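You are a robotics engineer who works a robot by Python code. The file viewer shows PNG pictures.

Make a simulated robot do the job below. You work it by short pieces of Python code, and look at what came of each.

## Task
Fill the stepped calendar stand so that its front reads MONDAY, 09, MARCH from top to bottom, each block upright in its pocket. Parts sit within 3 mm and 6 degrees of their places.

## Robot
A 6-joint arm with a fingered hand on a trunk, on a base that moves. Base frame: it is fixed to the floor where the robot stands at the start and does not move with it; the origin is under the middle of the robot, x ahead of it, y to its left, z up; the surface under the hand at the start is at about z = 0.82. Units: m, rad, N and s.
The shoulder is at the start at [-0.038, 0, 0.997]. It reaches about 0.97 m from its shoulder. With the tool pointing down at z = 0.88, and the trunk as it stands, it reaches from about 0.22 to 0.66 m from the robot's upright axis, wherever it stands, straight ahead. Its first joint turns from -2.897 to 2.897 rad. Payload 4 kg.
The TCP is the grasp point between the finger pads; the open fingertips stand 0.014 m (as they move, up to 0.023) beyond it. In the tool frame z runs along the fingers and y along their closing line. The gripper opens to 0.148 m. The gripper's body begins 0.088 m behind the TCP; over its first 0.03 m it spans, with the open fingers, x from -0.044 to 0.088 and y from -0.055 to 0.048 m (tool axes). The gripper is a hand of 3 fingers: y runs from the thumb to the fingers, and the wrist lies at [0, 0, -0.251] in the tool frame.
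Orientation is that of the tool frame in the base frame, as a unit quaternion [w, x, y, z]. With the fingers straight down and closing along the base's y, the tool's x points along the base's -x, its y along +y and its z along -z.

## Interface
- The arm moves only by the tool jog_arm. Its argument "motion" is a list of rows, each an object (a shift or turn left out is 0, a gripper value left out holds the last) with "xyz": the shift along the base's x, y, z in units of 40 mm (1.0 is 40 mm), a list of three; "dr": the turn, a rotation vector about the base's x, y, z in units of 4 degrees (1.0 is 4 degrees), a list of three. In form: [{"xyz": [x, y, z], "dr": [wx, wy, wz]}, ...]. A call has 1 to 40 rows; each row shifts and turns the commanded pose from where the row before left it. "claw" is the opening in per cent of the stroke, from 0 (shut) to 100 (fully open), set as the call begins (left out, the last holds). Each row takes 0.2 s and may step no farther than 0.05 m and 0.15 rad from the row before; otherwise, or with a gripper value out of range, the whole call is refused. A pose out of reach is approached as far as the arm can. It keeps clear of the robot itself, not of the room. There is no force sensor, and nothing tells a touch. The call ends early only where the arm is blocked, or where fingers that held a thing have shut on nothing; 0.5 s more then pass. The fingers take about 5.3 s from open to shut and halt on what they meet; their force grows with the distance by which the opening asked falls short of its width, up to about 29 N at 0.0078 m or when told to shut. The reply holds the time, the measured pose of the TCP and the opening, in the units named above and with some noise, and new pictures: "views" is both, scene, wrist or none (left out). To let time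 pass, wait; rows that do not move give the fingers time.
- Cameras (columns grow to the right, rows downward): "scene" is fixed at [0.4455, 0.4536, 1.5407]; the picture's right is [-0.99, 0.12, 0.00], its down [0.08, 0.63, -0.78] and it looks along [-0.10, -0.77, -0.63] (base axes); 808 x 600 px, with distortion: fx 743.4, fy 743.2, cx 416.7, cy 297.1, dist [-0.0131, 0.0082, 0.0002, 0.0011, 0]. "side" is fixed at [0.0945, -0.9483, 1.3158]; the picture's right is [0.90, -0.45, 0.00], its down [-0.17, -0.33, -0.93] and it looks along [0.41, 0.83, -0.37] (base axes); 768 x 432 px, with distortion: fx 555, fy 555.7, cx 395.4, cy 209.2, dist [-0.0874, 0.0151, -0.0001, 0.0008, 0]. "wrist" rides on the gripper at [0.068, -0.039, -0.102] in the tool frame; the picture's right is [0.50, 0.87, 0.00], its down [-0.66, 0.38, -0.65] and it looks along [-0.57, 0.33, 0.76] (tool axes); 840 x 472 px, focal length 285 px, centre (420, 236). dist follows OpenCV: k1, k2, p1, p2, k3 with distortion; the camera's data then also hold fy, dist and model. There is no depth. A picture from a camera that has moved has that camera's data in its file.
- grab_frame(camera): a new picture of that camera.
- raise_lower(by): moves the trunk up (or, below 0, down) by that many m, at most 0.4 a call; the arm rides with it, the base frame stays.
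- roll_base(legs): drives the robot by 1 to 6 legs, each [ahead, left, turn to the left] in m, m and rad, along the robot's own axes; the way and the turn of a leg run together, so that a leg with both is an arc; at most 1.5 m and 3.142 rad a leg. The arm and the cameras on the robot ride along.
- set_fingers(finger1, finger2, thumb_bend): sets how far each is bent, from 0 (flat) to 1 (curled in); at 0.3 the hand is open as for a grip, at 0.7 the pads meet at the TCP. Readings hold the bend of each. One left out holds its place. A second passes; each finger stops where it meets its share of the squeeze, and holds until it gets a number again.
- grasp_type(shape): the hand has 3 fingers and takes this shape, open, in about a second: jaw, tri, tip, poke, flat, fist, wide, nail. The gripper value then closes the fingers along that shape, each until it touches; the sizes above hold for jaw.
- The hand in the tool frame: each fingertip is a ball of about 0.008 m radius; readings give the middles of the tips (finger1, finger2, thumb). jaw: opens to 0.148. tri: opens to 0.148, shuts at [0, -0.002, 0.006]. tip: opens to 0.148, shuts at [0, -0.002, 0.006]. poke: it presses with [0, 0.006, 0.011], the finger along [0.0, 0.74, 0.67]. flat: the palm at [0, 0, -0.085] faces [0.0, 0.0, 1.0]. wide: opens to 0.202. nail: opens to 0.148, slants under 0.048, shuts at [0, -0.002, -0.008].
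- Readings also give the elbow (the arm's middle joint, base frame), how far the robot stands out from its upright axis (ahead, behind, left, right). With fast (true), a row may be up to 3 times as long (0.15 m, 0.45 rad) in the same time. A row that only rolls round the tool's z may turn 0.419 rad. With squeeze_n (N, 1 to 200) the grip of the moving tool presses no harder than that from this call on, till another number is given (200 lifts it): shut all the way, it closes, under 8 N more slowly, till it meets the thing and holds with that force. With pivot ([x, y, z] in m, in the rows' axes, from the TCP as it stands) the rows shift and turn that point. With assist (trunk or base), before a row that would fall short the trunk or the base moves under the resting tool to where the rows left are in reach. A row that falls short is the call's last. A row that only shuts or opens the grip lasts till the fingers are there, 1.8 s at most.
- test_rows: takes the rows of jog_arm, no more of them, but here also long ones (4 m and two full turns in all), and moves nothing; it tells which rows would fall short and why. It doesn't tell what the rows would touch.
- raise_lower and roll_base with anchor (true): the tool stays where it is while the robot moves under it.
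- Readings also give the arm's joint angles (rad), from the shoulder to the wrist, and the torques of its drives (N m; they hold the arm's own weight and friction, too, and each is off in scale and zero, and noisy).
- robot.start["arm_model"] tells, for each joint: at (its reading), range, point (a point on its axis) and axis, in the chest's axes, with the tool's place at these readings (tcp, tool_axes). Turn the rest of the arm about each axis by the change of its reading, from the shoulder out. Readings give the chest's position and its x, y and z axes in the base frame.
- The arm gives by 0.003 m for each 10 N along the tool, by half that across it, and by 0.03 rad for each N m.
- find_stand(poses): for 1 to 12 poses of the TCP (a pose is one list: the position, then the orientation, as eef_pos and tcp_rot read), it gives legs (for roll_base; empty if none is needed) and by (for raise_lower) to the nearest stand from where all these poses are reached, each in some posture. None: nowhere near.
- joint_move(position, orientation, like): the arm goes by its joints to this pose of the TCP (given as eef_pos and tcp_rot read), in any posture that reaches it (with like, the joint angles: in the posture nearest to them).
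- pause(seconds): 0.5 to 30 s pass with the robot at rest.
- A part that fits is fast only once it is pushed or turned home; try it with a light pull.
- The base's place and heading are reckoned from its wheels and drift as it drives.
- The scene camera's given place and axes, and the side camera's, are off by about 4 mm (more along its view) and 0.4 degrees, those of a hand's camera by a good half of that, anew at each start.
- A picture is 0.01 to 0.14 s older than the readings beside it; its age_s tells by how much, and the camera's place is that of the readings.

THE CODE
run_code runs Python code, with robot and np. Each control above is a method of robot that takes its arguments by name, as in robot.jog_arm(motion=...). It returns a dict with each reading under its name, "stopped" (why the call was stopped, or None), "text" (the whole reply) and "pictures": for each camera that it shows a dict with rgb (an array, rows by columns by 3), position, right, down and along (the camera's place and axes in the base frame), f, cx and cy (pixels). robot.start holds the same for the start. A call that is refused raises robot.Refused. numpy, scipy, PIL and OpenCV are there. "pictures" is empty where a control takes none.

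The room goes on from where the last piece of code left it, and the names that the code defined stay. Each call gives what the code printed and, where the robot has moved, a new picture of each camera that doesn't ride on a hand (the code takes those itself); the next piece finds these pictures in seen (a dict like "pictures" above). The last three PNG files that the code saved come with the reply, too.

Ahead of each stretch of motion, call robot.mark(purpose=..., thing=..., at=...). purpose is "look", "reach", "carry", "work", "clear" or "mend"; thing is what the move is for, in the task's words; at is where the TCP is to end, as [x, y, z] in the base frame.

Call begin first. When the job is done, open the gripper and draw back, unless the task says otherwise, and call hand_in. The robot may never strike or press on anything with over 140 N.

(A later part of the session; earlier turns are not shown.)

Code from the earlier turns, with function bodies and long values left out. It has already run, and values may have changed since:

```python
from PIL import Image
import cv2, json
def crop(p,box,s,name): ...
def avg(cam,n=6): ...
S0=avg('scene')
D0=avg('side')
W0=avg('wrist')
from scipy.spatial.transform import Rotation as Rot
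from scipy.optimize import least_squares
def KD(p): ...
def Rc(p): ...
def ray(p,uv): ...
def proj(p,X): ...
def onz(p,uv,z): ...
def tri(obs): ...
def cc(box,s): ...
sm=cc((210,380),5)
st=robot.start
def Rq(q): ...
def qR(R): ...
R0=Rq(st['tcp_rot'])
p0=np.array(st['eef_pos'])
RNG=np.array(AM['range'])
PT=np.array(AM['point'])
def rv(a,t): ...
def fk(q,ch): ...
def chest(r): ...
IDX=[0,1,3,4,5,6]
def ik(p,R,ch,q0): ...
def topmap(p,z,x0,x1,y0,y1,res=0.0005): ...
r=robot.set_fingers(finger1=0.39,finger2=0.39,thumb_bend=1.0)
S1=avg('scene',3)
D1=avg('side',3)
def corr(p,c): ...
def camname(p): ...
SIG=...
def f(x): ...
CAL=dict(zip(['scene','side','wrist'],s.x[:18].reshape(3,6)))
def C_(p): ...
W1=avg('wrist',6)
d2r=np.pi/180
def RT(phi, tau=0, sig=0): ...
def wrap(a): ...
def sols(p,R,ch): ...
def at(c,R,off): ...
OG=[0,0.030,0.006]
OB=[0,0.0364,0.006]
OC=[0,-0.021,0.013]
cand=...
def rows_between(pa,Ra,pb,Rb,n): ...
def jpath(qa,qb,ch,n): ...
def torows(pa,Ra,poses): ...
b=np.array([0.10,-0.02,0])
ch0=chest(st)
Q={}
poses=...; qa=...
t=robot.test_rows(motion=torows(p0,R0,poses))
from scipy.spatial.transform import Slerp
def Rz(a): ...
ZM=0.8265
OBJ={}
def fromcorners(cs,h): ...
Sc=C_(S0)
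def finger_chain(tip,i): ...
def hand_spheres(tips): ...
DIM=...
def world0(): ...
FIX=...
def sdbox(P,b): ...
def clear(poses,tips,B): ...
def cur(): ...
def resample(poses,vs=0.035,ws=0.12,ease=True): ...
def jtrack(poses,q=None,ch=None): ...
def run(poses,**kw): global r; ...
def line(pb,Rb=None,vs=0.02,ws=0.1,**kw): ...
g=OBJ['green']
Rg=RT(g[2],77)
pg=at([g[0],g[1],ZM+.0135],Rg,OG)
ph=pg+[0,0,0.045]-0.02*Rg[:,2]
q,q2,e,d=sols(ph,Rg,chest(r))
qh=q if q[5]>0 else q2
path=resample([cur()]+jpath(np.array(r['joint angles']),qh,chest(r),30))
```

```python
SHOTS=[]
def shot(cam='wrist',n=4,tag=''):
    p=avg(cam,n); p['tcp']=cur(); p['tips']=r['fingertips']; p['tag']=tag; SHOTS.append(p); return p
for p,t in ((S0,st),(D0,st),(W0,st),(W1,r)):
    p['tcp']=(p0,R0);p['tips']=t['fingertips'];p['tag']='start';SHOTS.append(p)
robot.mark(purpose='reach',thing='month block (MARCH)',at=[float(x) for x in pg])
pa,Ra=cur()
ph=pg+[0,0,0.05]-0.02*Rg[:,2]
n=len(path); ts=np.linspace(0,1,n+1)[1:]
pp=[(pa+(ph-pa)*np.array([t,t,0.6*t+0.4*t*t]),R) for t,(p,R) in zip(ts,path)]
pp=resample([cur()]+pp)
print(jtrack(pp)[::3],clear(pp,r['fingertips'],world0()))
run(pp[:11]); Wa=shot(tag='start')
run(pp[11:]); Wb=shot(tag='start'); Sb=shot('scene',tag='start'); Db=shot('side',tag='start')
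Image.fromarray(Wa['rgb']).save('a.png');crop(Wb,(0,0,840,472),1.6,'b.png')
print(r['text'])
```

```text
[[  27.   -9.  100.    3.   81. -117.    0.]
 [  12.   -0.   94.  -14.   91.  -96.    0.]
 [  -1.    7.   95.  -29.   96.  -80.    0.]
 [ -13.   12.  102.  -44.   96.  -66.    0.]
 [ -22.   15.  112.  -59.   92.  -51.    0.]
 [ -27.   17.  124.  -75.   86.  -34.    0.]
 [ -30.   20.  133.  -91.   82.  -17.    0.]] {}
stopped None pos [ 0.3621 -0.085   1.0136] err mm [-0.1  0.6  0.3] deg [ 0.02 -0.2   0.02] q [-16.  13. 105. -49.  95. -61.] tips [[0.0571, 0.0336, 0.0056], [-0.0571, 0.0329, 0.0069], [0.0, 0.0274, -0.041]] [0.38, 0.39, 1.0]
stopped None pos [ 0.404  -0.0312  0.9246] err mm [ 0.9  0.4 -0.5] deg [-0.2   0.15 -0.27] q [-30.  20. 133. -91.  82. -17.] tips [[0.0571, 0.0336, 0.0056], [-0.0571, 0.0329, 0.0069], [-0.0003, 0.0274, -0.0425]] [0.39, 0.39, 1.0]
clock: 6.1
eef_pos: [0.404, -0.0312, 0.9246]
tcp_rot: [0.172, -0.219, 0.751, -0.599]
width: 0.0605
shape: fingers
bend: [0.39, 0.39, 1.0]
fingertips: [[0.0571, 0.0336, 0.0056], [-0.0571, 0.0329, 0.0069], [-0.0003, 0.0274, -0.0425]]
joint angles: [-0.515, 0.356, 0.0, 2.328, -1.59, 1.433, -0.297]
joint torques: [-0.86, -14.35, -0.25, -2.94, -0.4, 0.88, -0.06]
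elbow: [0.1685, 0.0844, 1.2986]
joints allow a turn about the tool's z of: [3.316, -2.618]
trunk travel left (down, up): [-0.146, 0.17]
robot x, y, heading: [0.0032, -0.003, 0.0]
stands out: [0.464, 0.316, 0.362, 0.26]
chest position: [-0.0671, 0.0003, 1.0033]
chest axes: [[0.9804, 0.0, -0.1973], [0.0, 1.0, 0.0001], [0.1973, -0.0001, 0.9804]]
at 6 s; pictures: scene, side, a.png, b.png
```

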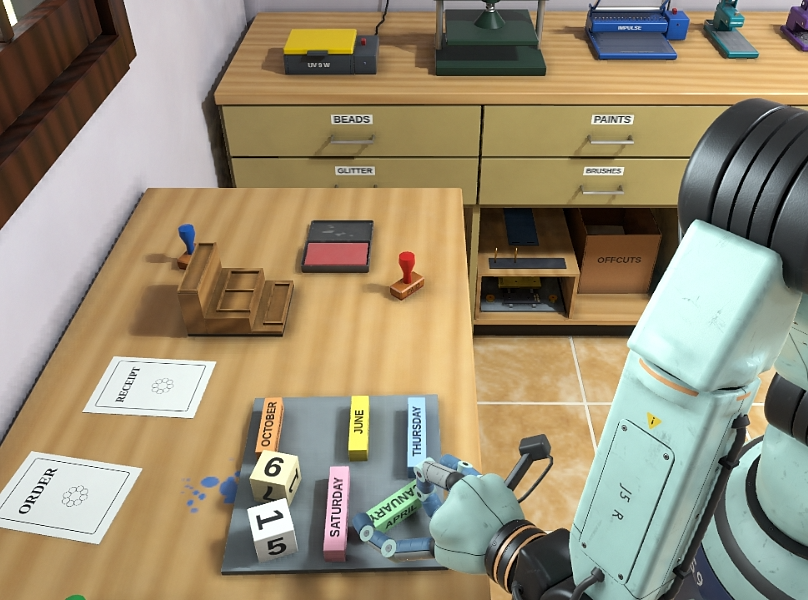

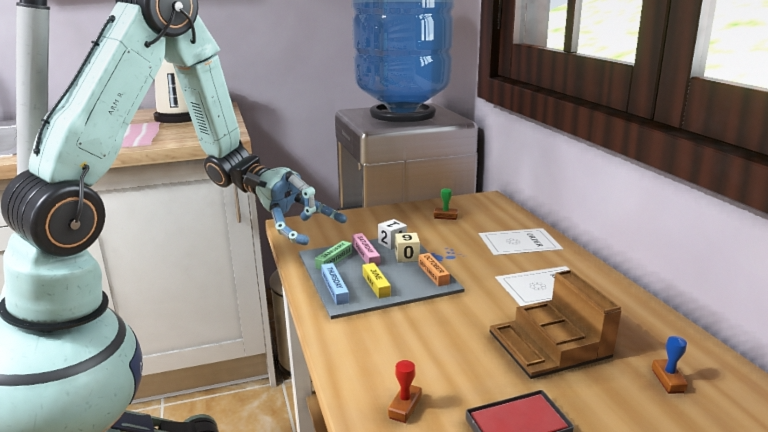

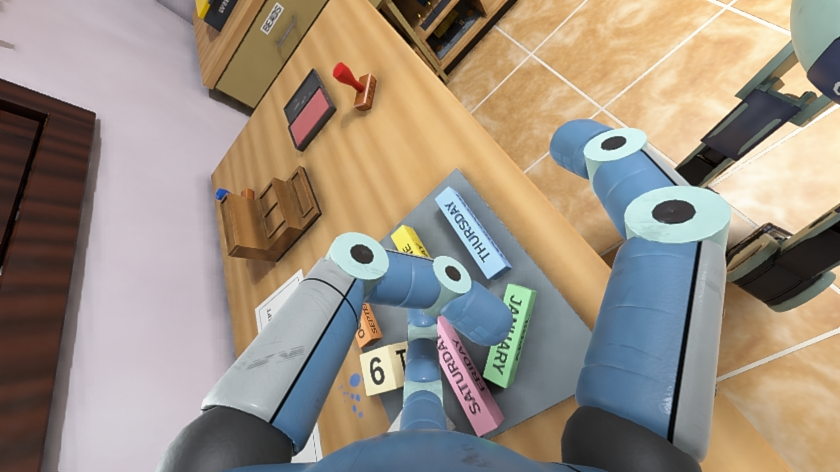

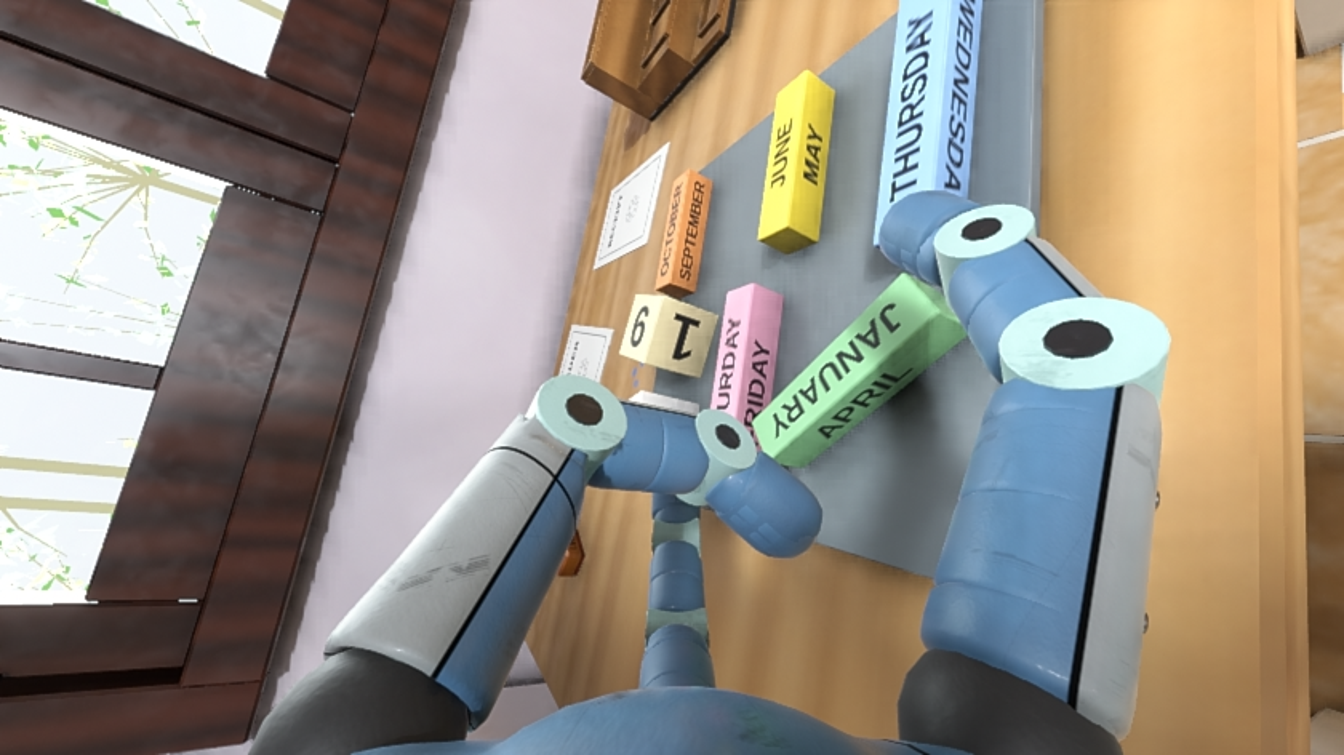

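```python
from scipy.ndimage import map_coordinates
def finger_chain(tip,i):
    e=np.array([[.866,.5,0],[-.866,.5,0],[0,-1,0]][i]); r_=np.dot(tip,e)
    rs=[-0.0274,-0.0166,0.008,0.066,0.082]
    k1=np.interp(r_,rs,[0.023,0.036,0.045,0.067,0.067])*e+[0,0,np.interp(r_,rs,[-0.038,-0.037,-0.038,-0.047,-0.046])]
    k2=np.interp(r_,rs,[-0.010,0.003,0.022,0.071,0.078])*e+[0,0,np.interp(r_,rs,[-0.031,-0.022,-0.009,-0.013,-0.014])]
    return [0.036*e+[0,0,-0.092],k1,k2,np.array(tip)]
PAR={}
for k in CAL: PAR['cam_'+k]=CAL[k].copy()
for k in OBJ: PAR[k]=OBJ[k].copy()
PAR['dims']=np.array([.0216,.0873,.1093,.0414]); PAR['zm']=np.array([.8265]); PAR['mat']=np.array([.471,-.113,-5.6,.2395,.249])
PAR['stand']=np.array([.5365,-.4297,-7.35,.822])
# W, D1, D2, D3, H1,H2,H3, rim h, rim t, gap
PAR['sd']=np.array([.1185,.0445,.1085,.1365,.0105,.0345,.080,.0035,.002,.001])
PAR['pk']=np.array([.0145,.0685,.1225,.0228])
def dimsof(k,P):
    a,l1,l2,c=P['dims']
    return np.array([c,c,c] if k in('cream','white') else [a,l2,a] if k in('blue','pink') else [a,l1,a])
def standframe(P): return np.array([P['stand'][0],P['stand'][1],P['stand'][3]]),Rz(P['stand'][2])
def pockets(P):
    W,D1_,D2,D3,H1,H2,H3,hr,tr,gp=P['sd']; u1,u2,u3,v=P['pk']
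    return dict(green=(u1,0,H1),white=(u2,v,H2),cream=(u2,-v,H2),blue=(u3,0,H3))
def standboxes(P):
    o,R=standframe(P); W,D1_,D2,D3,H1,H2,H3,hr,tr,gp=P['sd']; B={}
    def add(n,u0,u1,v0,v1,z0,z1): B[n]=(o+R@np.array([u0+u1,v0+v1,z0+z1])/2,R,np.array([u1-u0,v1-v0,z1-z0])/2)
    add('s1',0,D1_,-W/2,W/2,0,H1);add('s2',D1_,D2,-W/2,W/2,0,H2);add('s3',D2,D3,-W/2,W/2,0,H3)
    for k,(u,v,h) in pockets(P).items():
        a,b,_=dimsof(k,P)/2+gp
        add('r'+k+'F',u-a-tr,u-a,v-b,v+b,h,h+hr);add('r'+k+'B',u+a,u+a+tr,v-b,v+b,h,h+hr)
        if k!='cream': add('r'+k+'L',u-a-tr,u+a+tr,v+b,v+b+tr,h,h+hr)
        add('r'+k+'R',u-a-tr,u+a+tr,v-b-tr if k!='white' else -(v-b),v-b,h,h+hr)
    return B
WHERE={'start':{k:k for k in OBJ}}   # per tag: block -> parameter name
def blockbox(k,pn,P,tcp):
    v=P[pn]; h=dimsof(k,P)/2
    if len(v)==3: return (np.r_[v[:2],P['zm'][0]+h[2]],Rz(v[2]),h)
    if len(v)==4: return (np.r_[v[:2],v[3]+h[2]],Rz(v[2]),h)
    Rr=Rot.from_rotvec(v[3:]).as_matrix()
    if pn.startswith('h_'): return (tcp[0]+tcp[1]@v[:3],tcp[1]@Rr,h)
    return (v[:3],Rr,h)
def scene(P,tag,tcp=None):
    B={k:blockbox(k,pn,P,tcp) for k,pn in WHERE[tag].items()}
    m=P['mat']; B['mat']=(np.array([m[0],m[1],P['zm'][0]-.0025]),Rz(m[2]),np.array([m[3]/2,m[4]/2,.0025]))
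    B.update(standboxes(P)); return B
def camof(P,i):
    p=SHOTS[i]; n=camname(p); c=corr(p,P['cam_'+n]); tcp=p['tcp']
    k='j%d'%i
    if n=='wrist' and k in P:
        dR=Rot.from_rotvec(P[k][3:]).as_matrix(); o=tcp[0]
        c['position']=o+P[k][:3]+dR@(c['position']-o); c['right'],c['down'],c['along']=(dR@Rc(c)).T; tcp=(o+P[k][:3],dR@tcp[1])
    if p.get('old') and 'odo' in P:
        dR=Rot.from_rotvec(P['odo'][3:]).as_matrix(); T=lambda x: dR@(x-[0,0,0.8])+[0,0,0.8]+P['odo'][:3]
        tcp=(T(tcp[0]),dR@tcp[1])
        if n=='wrist': c['position']=T(c['position']); c['right'],c['down'],c['along']=(dR@Rc(c)).T
    return c,tcp
EDG=[(ax,s1,s2) for ax in range(3) for s1 in(-1,1) for s2 in(-1,1)]
def occluded(o,X,B,S):
    D=X-o; L=np.linalg.norm(D,axis=1); occ=np.zeros(len(X),bool)
    for b in B.values():
        oo=(o-b[0])@b[1]; dd=D@b[1]+1e-12; h=b[2]-0.0001
        t1=(-h-oo)/dd;t2=(h-oo)/dd; tn=np.minimum(t1,t2).max(1); tf=np.maximum(t1,t2).min(1)
        occ|=(tn<tf)&(tn<1)&(tf>0)
    U=D/L[:,None]; c=S[:,:3]-o; t=U@c.T; dist2=(c**2).sum(1)[None]-t**2
    return occ|((dist2<(S[:,3]+0.0025)**2)&(t>0)&(t<L[:,None]+0.004)).any(1)
def samples(P,i,step=3):
    c,tcp=camof(P,i); p=SHOTS[i]; B=scene(P,p['tag'],tcp); S=hand_spheres(p['tips'])
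    if camname(p)=='wrist': S=S[:-1]
    S=np.c_[tcp[0]+S[:,:3]@tcp[1].T,S[:,3]]; out=[]; H,W=p['rgb'].shape[:2]
    for k,b in B.items():
        for ax,s1,s2 in EDG:
            l=np.zeros((2,3)); l[:,ax]=[-1,1]; l[:,(ax+1)%3]=s1; l[:,(ax+2)%3]=s2
            E=b[0]+(l*b[2])@b[1].T
            if ((E-c['position'])@c['along']).min()<0.02: continue
            uv=proj(c,E); n=int(min(np.linalg.norm(uv[1]-uv[0])/step,24))
            if n<3: continue
            ll=l[0]+np.linspace(0.1,0.9,n)[:,None]*(l[1]-l[0]); X=b[0]+(ll*b[2])@b[1].T; u=proj(c,X)
            ok=~occluded(c['position'],X,B,S)&(u[:,0]>6)&(u[:,0]<W-6)&(u[:,1]>6)&(u[:,1]<H-6)
            t=(uv[1]-uv[0])/np.linalg.norm(uv[1]-uv[0])
            if ok.sum()>=2: out.append(dict(k=k,l=ll[ok],uv=u[ok],n=np.array([-t[1],t[0]]),e=(ax,s1,s2)))
    return out
def measure(P,i,w,only=None):
    im=SHOTS[i]['rgb'].astype(float); out=[]; ts=np.arange(-w-0.75,w+0.76,0.125); SM=samples(P,i)
    for s in SM:
        if only and not only(s['k']): continue
        ax,s1,s2=s['e']; bottom=(s['l'][0,2]==-1 and ax!=2)
        if s['k']=='mat' and (bottom or ax==2): continue
        if s['k'][0]=='r' and not RIMS: continue
        if s['k'] in('s1','s2','s3') and not RIMS and not (bottom or (ax==2 and s['k']!='s1') or (ax==0 and s['k']!='s3')): continue
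        tv=np.array([s['n'][1],-s['n'][0]]); pr=0
        for dt in(-1,0,1):
            q=s['uv'][:,None,:]+ts[None,:,None]*s['n']+dt*tv-0.5
            pr=pr+np.stack([map_coordinates(im[...,ch],[q[...,1],q[...,0]],order=1) for ch in range(3)],-1)/3
        gr=np.linalg.norm(pr[:,12:]-pr[:,:-12],axis=2); tt=ts[6:-6]; j=gr.argmax(1); gm=gr.max(1)
        ok=(j>0)&(j<len(tt)-1)&(gm>14)
        if ok.sum()>=2: out.append(dict(k=s['k'],e=s['e'],l=s['l'][ok],n=s['n'],m=s['uv'][ok]+tt[j][ok,None]*s['n'],w=np.minimum(gm[ok]/50,1)))
    return out
RIMS=False
PRI={'cam_'+k:(np.zeros(6),SIG[k]) for k in SIG}
def fit(keys,idx,ws=(3,2,1.5),only=None,verbose=True):
    keys=list(keys)
    for w in ws:
        M={i:measure(PAR,i,w*(1.5 if camname(SHOTS[i])=='wrist' and w>1.6 else 1),only) for i in idx}
        G={}
        for i in idx:
            G[i]={}
            for k in {m['k'] for m in M[i]}:
                ms=[m for m in M[i] if m['k']==k]
                G[i][k]=(np.vstack([m['l'] for m in ms]),np.vstack([m['m'] for m in ms]),np.vstack([np.tile(m['n'],(len(m['l']),1)) for m in ms]),np.concatenate([m['w']*min(1,(6/len(m['w']))**.5) for m in ms]))
        sp=np.cumsum([len(PAR[k]) for k in keys])[:-1]
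        def res(x,split=False):
            P={**PAR,**dict(zip(keys,np.split(x,sp)))}; R_=[]
            for i in idx:
                if not G[i]: R_.append(np.zeros(1)); continue
                c,tcp=camof(P,i); B=scene(P,SHOTS[i]['tag'],tcp); g=G[i]
                X=np.vstack([B[k][0]+(g[k][0]*B[k][2])@B[k][1].T for k in g])
                e=((proj(c,X)-np.vstack([g[k][1] for k in g]))*np.vstack([g[k][2] for k in g])).sum(1)
                if split: R_.append(e); continue
                e=e/0.4; R_.append(np.sign(e)*np.sqrt(np.log1p(e*e))*np.concatenate([g[k][3] for k in g]))
            if split: return R_
            return np.concatenate(R_+[(P[k]-PRI[k][0])/PRI[k][1] for k in keys if k in PRI])
        s=least_squares(res,np.concatenate([PAR[k] for k in keys]),x_scale='jac',max_nfev=8)
        PAR.update(zip(keys,np.split(s.x,sp)))
    if verbose:
        print('med px',[(i,len(e),round(float(np.median(np.abs(e))),2)) for i,e in zip(idx,res(s.x,True))])
        for k in keys: print(k,PAR[k])
def addj(i):
    k='j%d'%i
    if k not in PAR: PAR[k]=np.zeros(6); PRI[k]=(np.zeros(6),np.r_[[.0003]*3,[.001]*3])
    return k
def overlay(i,box=None,s=2,name='a.png'):
    p=SHOTS[i]; box=box or (0,0,p['rgb'].shape[1],p['rgb'].shape[0])
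    im=Image.fromarray(p['rgb']).crop(box); im=np.array(im.resize((int(im.width*s),int(im.height*s)),Image.BICUBIC))
    for m in samples(PAR,i,2):
        for u in m['uv']: cv2.circle(im,(int((u[0]-box[0])*s),int((u[1]-box[1])*s)),1,(255,0,0) if m['k'][0]!='r' else (0,255,255),-1)
    Image.fromarray(im).save(name)
import time;t0=time.time()
PRI['sd']=(PAR['sd'].copy(),np.r_[[.002]*7,.0005,.0005,.0005])
idx=list(range(len(SHOTS)))
fit(['cam_scene','cam_side','cam_wrist','dims','zm','mat','stand','sd']+list(OBJ)+[addj(i) for i in idx if camname(SHOTS[i])=='wrist'],idx)
print(time.time()-t0)
overlay(5,(340,0,680,360),3.5,'a.png');overlay(0,(165,225,305,345),8,'b.png')
```

```text
med px [(0, 740, 0.14), (1, 489, 0.12), (2, 553, 0.13), (3, 433, 0.13), (4, 400, 0.17), (5, 588, 0.24), (6, 672, 0.15), (7, 487, 0.12)]
cam_scene [-0.0039 -0.0053 -0.0025  0.003  -0.002   0.0038]
cam_side [ 0.0016  0.0009 -0.0072 -0.0026  0.0003  0.0059]
cam_wrist [-0.002  -0.0014 -0.0009 -0.0004  0.0001  0.0025]
dims [0.0218 0.0884 0.1103 0.042 ]
zm [0.8272]
mat [ 0.4711 -0.1133 -5.8383  0.2415  0.2512]
stand [ 0.5367 -0.4335 -7.648   0.8216]
sd [0.1206 0.0445 0.1089 0.138  0.0112 0.0352 0.08   0.0035 0.002  0.001 ]
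green [  0.4134  -0.0467 -57.9607]
pink [ 0.4778 -0.0511 -5.682 ]
blue [ 0.376  -0.1482 -6.9837]
yellow [ 0.4454 -0.1715 -5.8431]
cream [  0.5456  -0.0983 -20.092 ]
white [ 0.5479 -0.0294 12.1629]
orange [ 0.5557 -0.1825 -5.6318]
j2 [ 0.0003 -0.0001 -0.      0.0005 -0.0004 -0.    ]
j3 [ 0.0003 -0.0001 -0.0001  0.0006 -0.0004 -0.0001]
j4 [-0.0006  0.0002  0.0001 -0.0008  0.0002  0.    ]
j5 [-0.0001  0.0001  0.     -0.0002  0.0001 -0.0005]
10.842936754226685
at 6 s; pictures: a.png, b.png
```

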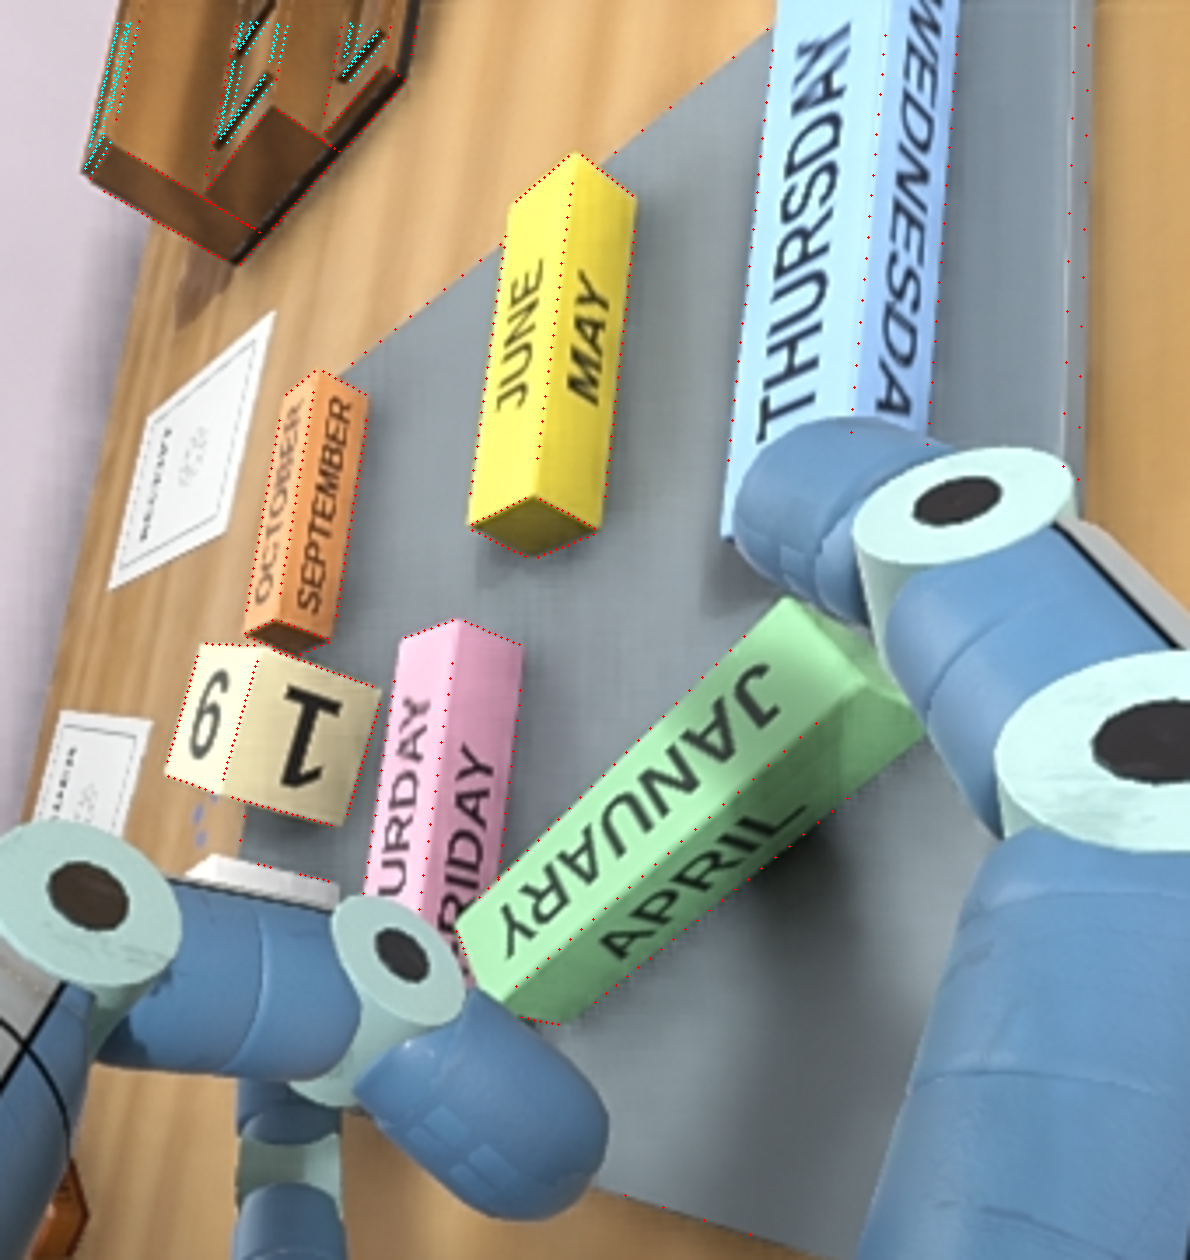

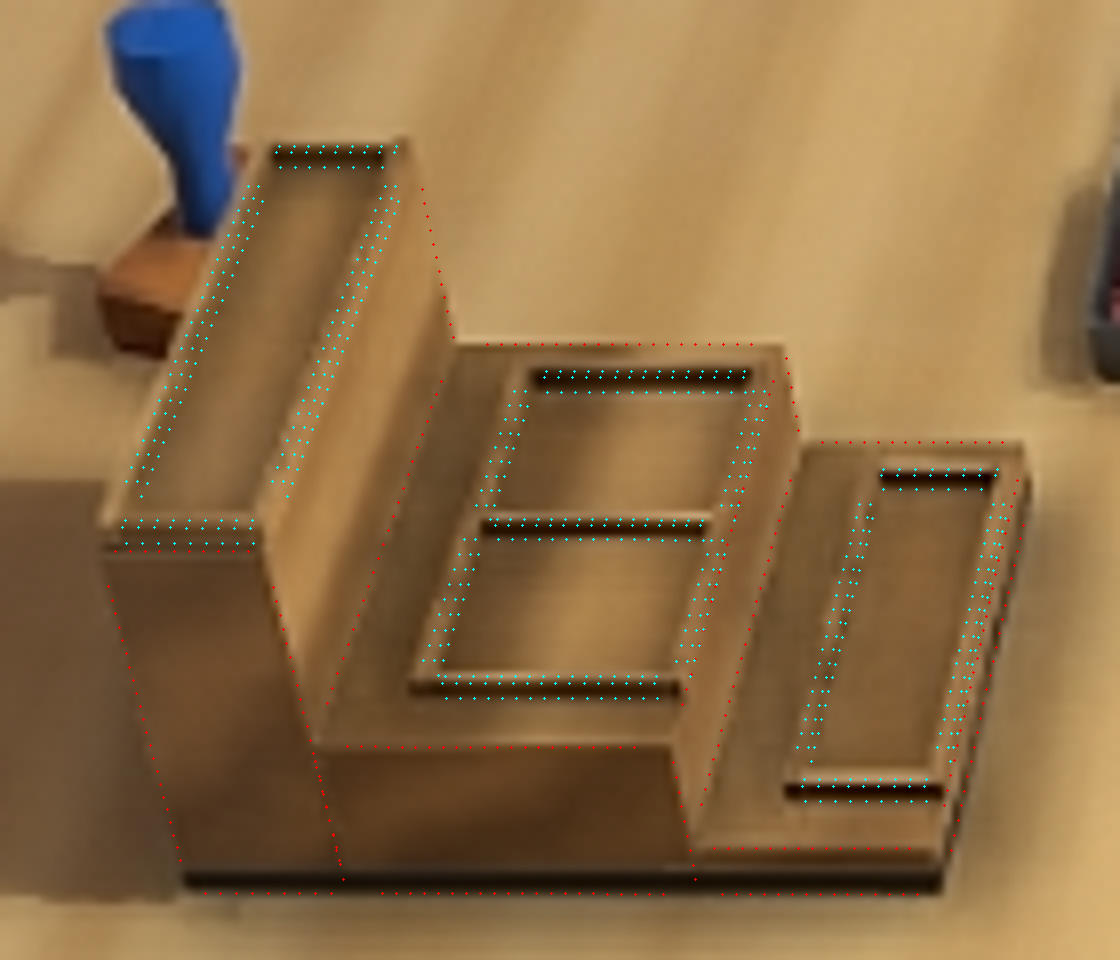

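```python
def tipview(i,box,s,name):
    p=SHOTS[i]; c,tcp=camof(PAR,i)
    im=Image.fromarray(p['rgb']).crop(box); im=np.array(im.resize((int(im.width*s),int(im.height*s)),Image.BICUBIC))
    for t in p['tips']:
        X=tcp[0]+tcp[1]@t; d=X-c['position']; d/=np.linalg.norm(d); a=np.cross(d,[0,0.1,1]);a/=np.linalg.norm(a);b=np.cross(d,a)
        for th in np.arange(0,360,10)*d2r:
            u=proj(c,X+0.008*(a*np.cos(th)+b*np.sin(th)))[0]; cv2.circle(im,(int((u[0]-box[0])*s),int((u[1]-box[1])*s)),1,(255,0,0),-1)
    Image.fromarray(im).save(name)
tipview(6,(340,440,500,570),6,'a.png');tipview(7,(260,170,360,270),8,'b.png');tipview(5,(400,100,740,360),3,'c.png')
def pocket(k):
    o,R=standframe(PAR); return o+R@np.array(pockets(PAR)[k])
B=scene(PAR,'start'); ys=PAR['stand'][2]
tips=[[0.052,0.030,0.006],[-0.052,0.030,0.006],r['fingertips'][2]]
for tau in(-10,-14,-18,-22):
    R=RT(ys,tau); print(tau,{k:v for k,v in clear([(at(pocket('green')+[0,0,.0135],R,OG),R)],tips,B).items() if v[0]<15})
g=PAR['green']
for tau in(77,74,70):
    Rg=RT(g[2],tau); pg=at([g[0],g[1],PAR['zm'][0]+.013],Rg,OG)+0.0015*Rg[:,0]; print(tau,clear([(pg,Rg)],r['fingertips'],B))
```

```text
-10 {'s1': (5.5, 0, 17), 's2': (12.4, 0, 46), 's3': (12.3, 0, 38), 'rgreenF': (9.0, 0, 17), 'rgreenB': (9.0, 0, 17), 'rgreenL': (3.1, 0, 35), 'rgreenR': (3.1, 0, 17), 'rwhiteF': (9.0, 0, 46), 'rwhiteB': (14.8, 0, 41), 'rwhiteR': (8.9, 0, 46), 'rcreamF': (9.0, 0, 46), 'rcreamB': (14.8, 0, 41), 'rblueF': (10.7, 0, 38)}
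-14 {'s1': (5.5, 0, 17), 's2': (8.3, 0, 41), 's3': (6.4, 0, 38), 'rgreenF': (9.0, 0, 17), 'rgreenB': (9.0, 0, 17), 'rgreenL': (3.1, 0, 35), 'rgreenR': (3.1, 0, 17), 'rwhiteF': (6.9, 0, 46), 'rwhiteB': (10.1, 0, 41), 'rwhiteR': (4.8, 0, 41), 'rcreamF': (6.9, 0, 46), 'rcreamB': (10.1, 0, 41), 'rblueF': (4.5, 0, 37)}
-18 {'s1': (5.5, 0, 17), 's2': (3.9, 0, 41), 's3': (-0.2, 0, 37), 'rgreenF': (9.0, 0, 17), 'rgreenB': (9.0, 0, 17), 'rgreenL': (3.1, 0, 35), 'rgreenR': (3.1, 0, 17), 'rwhiteF': (5.0, 0, 47), 'rwhiteB': (5.6, 0, 41), 'rwhiteR': (0.4, 0, 41), 'rcreamF': (5.0, 0, 47), 'rcreamB': (5.6, 0, 41), 'rblueF': (-2.8, 0, 37), 'rblueR': (13.0, 0, 70)}
-22 {'s1': (5.5, 0, 17), 's2': (-0.6, 0, 41), 's3': (-7.5, 0, 37), 'rgreenF': (9.0, 0, 35), 'rgreenB': (9.0, 0, 17), 'rgreenL': (3.1, 0, 35), 'rgreenR': (3.1, 0, 17), 'rwhiteF': (2.8, 0, 47), 'rwhiteB': (1.5, 0, 41), 'rwhiteR': (-4.1, 0, 41), 'rcreamF': (2.8, 0, 47), 'rcreamB': (1.5, 0, 41), 'rblueF': (-8.4, 0, 37), 'rblueB': (9.2, 0, 70), 'rblueR': (6.6, 0, 70)}
77 {'green': (3.4, 0, 35), 'pink': (1.5, 0, 35), 'blue': (9.7, 0, 17), 'mat': (1.6, 0, 17), 'table': (6.7, 0, 17)}
74 {'green': (3.4, 0, 35), 'pink': (1.6, 0, 35), 'blue': (9.9, 0, 17), 'mat': (1.6, 0, 17), 'table': (6.8, 0, 17)}
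70 {'green': (3.4, 0, 35), 'pink': (1.7, 0, 35), 'blue': (10.1, 0, 17), 'mat': (1.8, 0, 17), 'table': (6.9, 0, 17)}
at 6 s; pictures: a.png, b.png, c.png
```

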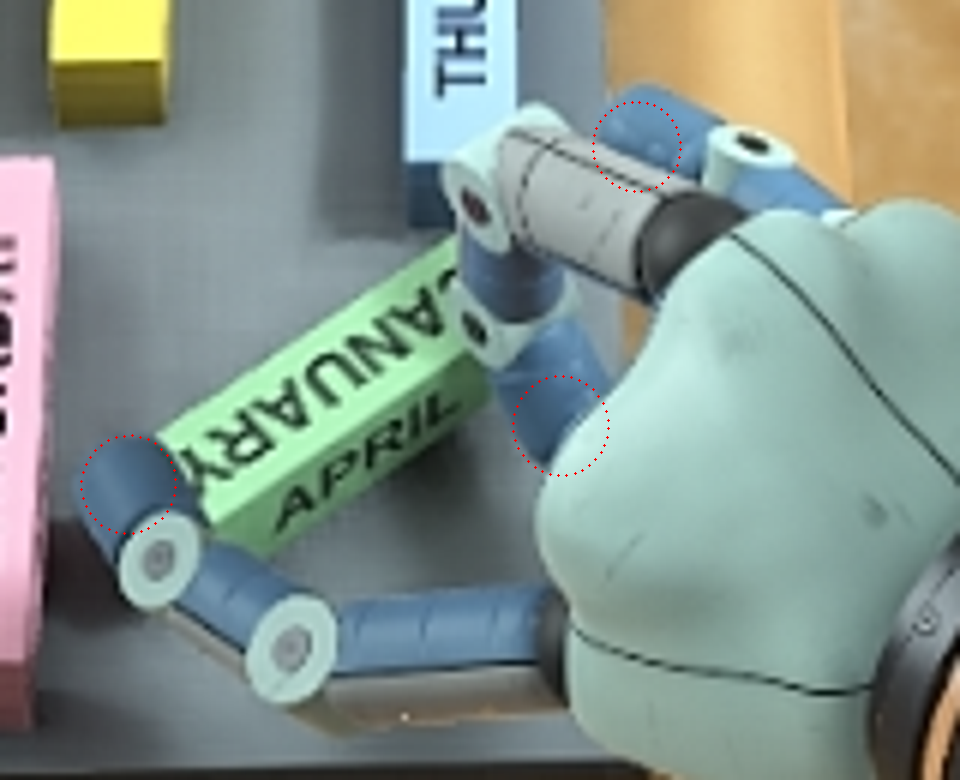

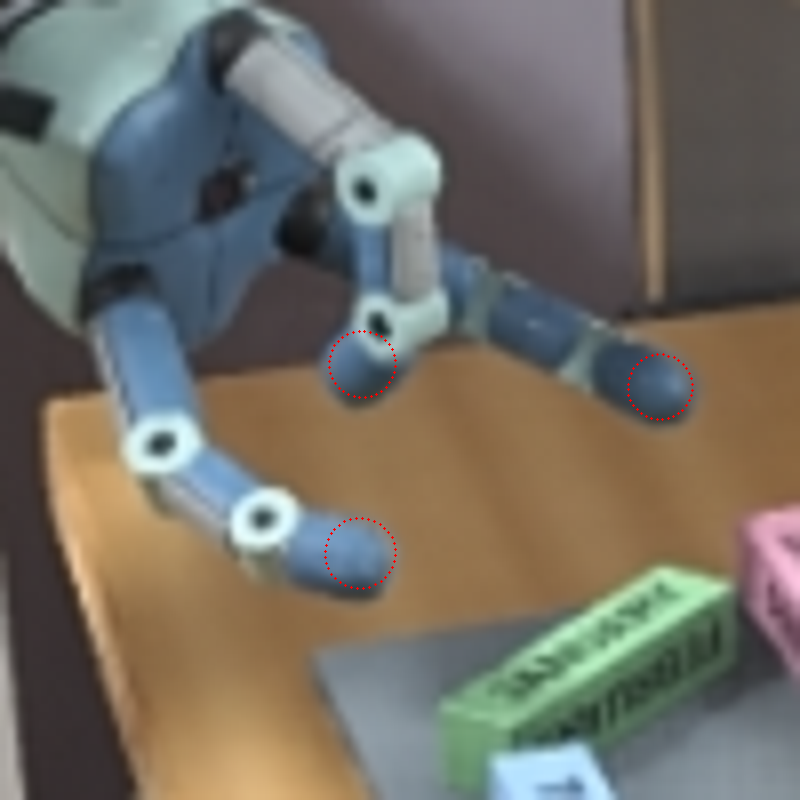

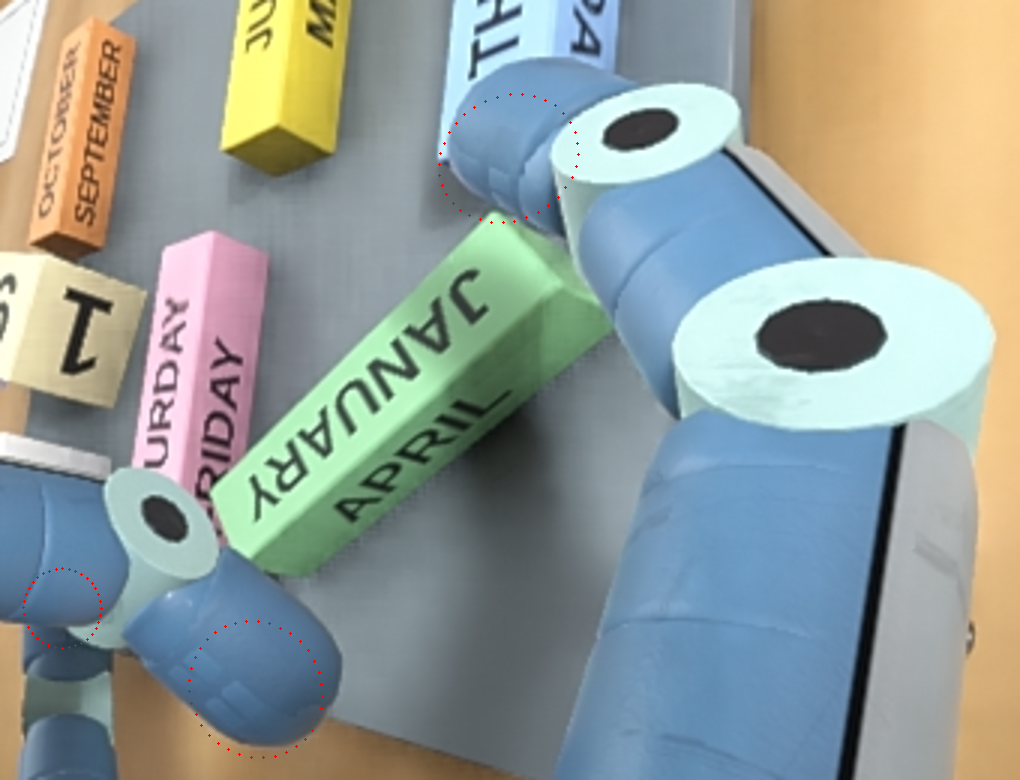

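```python
g=PAR['green']; Rg=RT(g[2],77); ug=Rz(g[2])[:,0]
pg=at(np.array([g[0],g[1],PAR['zm'][0]+.0142])-0.002*ug,Rg,OG)+0.0012*Rg[:,0]
pp=resample([cur(),(pg+[0,0,0.015]-0.008*ug,Rg),(pg,Rg)],0.012)
print(clear(pp,r['fingertips'],B))
run(pp,squeeze_n=20)
Wc=shot(tag='start');Sc_=shot('scene',tag='start');Dc=shot('side',tag='start')
overlay(8,None,1.6,'a.png');crop(Sc_,(310,430,480,580),6,'b.png');crop(Dc,(280,200,400,300),8,'c.png')
```

```text
{'green': (3.7, 4, 35), 'pink': (2.5, 5, 35), 'blue': (11.7, 5, 17), 'mat': (2.8, 5, 17), 'table': (7.9, 5, 17)}
stopped None pos [ 0.4116 -0.0473  0.8719] err mm [-0.2 -0.9 -0. ] deg [ 0.29 -0.05  0.27] q [-26.  29. 132. -95.  81.  -9.] tips [[0.0571, 0.0336, 0.0056], [-0.0571, 0.0329, 0.0069], [0.0008, 0.0269, -0.0449]] [0.39, 0.39, 1.0]
at 8 s; pictures: scene, side, a.png, b.png, c.png
```

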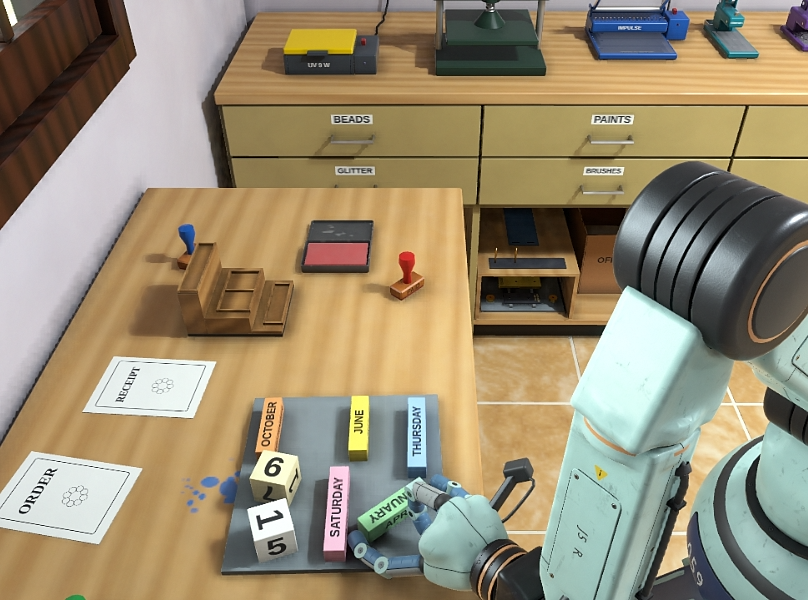

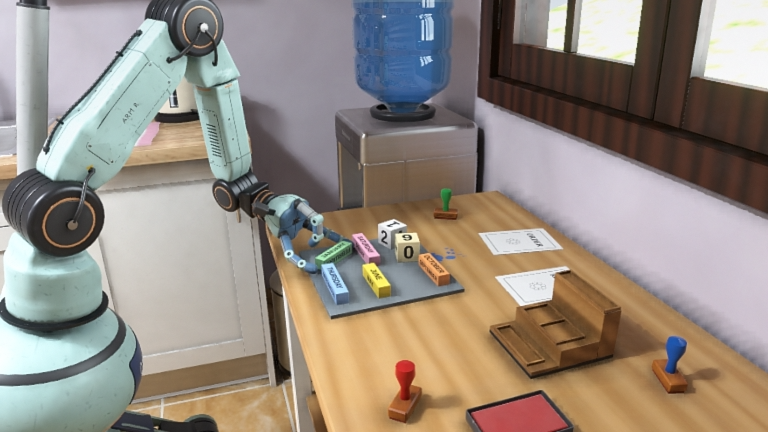

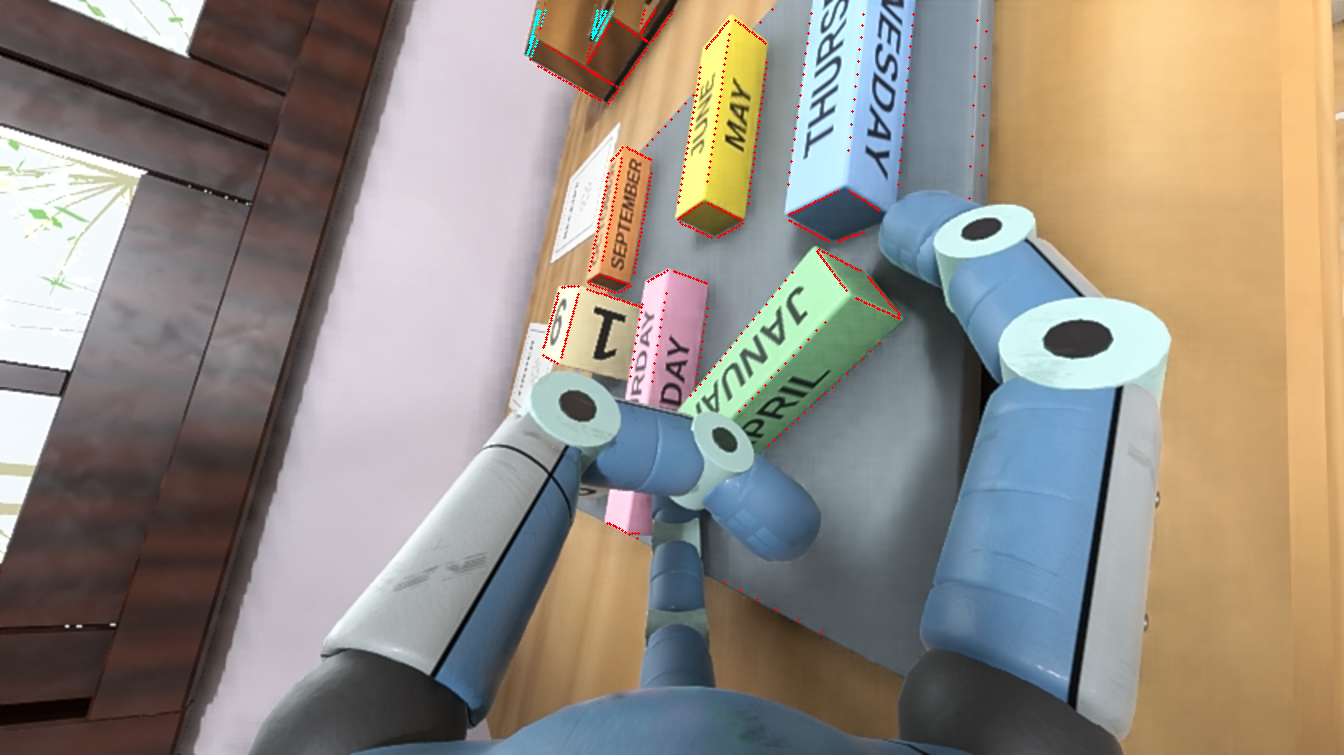

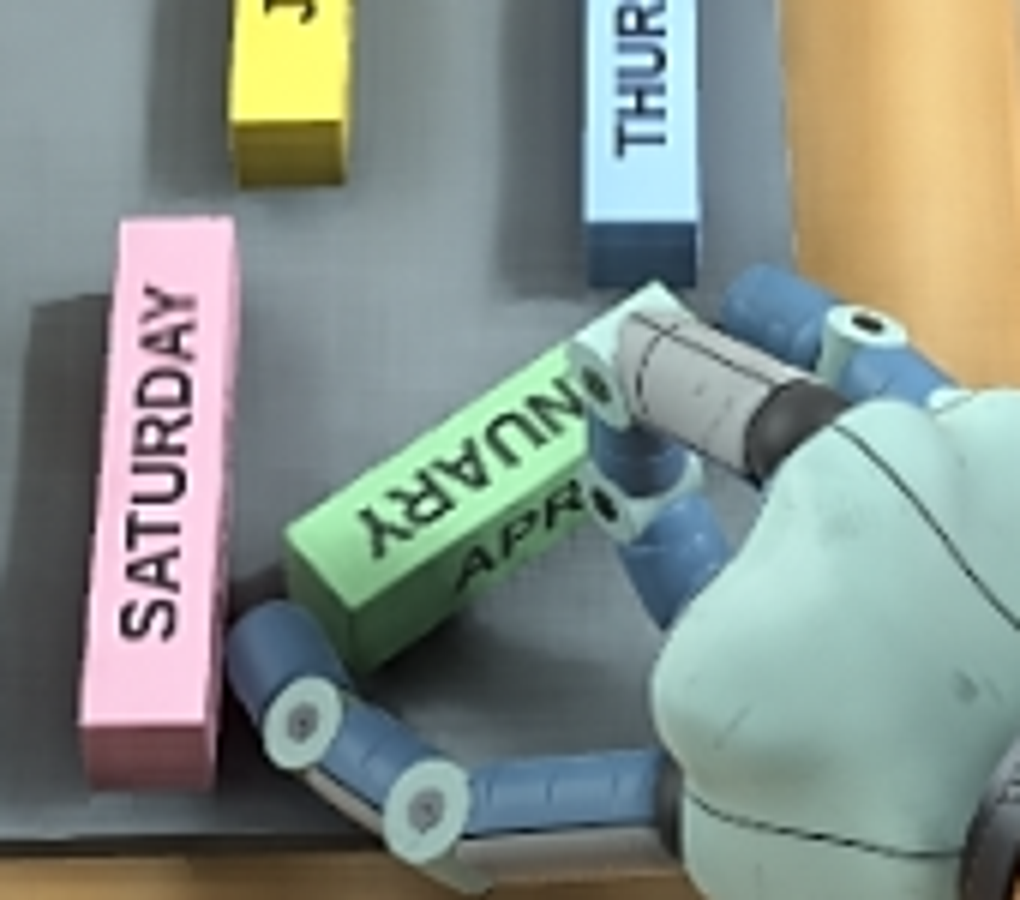

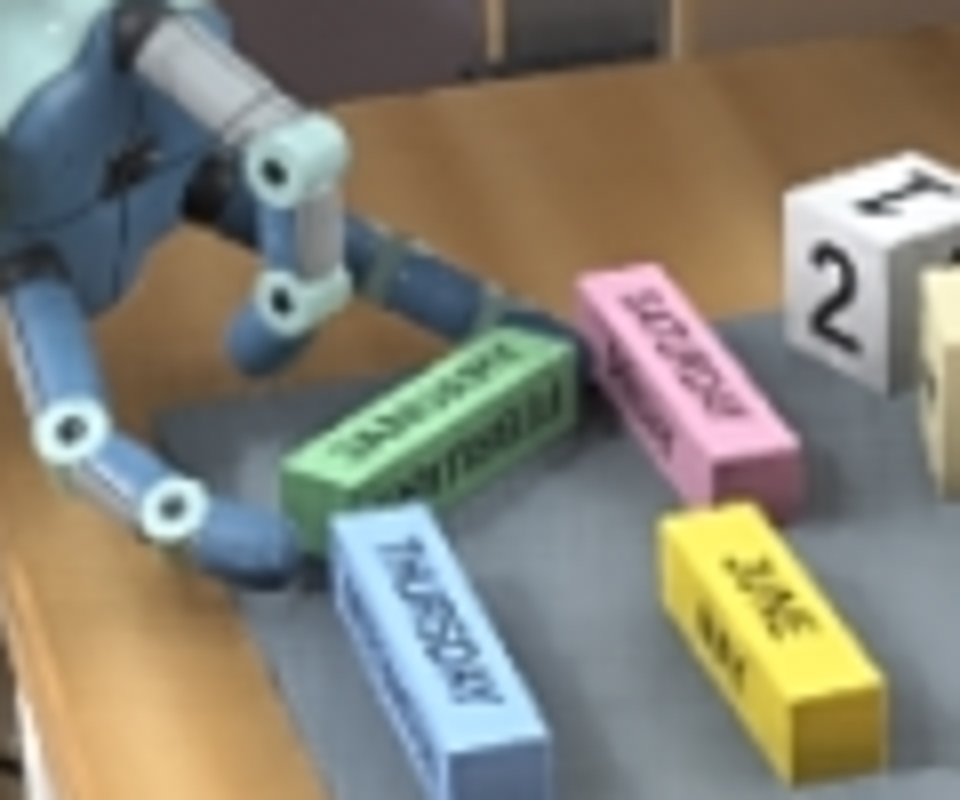

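```python
r=robot.set_fingers(finger1=0.47,finger2=0.47); print(r['text'])
w=avg('wrist',2);s_=avg('scene',2)
crop(w,(0,0,840,472),1.6,'a.png');crop(s_,(310,430,480,580),6,'b.png')
```

```text
clock: 9.1
eef_pos: [0.4115, -0.0473, 0.8721]
tcp_rot: [0.174, -0.217, 0.753, -0.596]
width: 0.0553
shape: fingers
bend: [0.44, 0.44, 1.0]
fingertips: [[0.0494, 0.0278, 0.005], [-0.0492, 0.0283, 0.0055], [-0.0005, 0.0269, -0.0433]]
joint angles: [-0.452, 0.499, 0.0, 2.309, -1.663, 1.408, -0.164]
joint torques: [-1.19, -15.3, -0.04, -2.39, -0.21, 1.07, -0.01]
elbow: [0.2113, 0.0932, 1.2619]
trunk travel left (down, up): [-0.146, 0.17]
robot x, y, heading: [0.0032, -0.003, 0.0]
stands out: [0.465, 0.316, 0.362, 0.26]
chest position: [-0.067, 0.0003, 1.0033]
chest axes: [[0.9803, 0.0, -0.1973], [0.0, 1.0, 0.0], [0.1973, 0.0, 0.9803]]
at 9 s; pictures: scene, side, a.png, b.png
```

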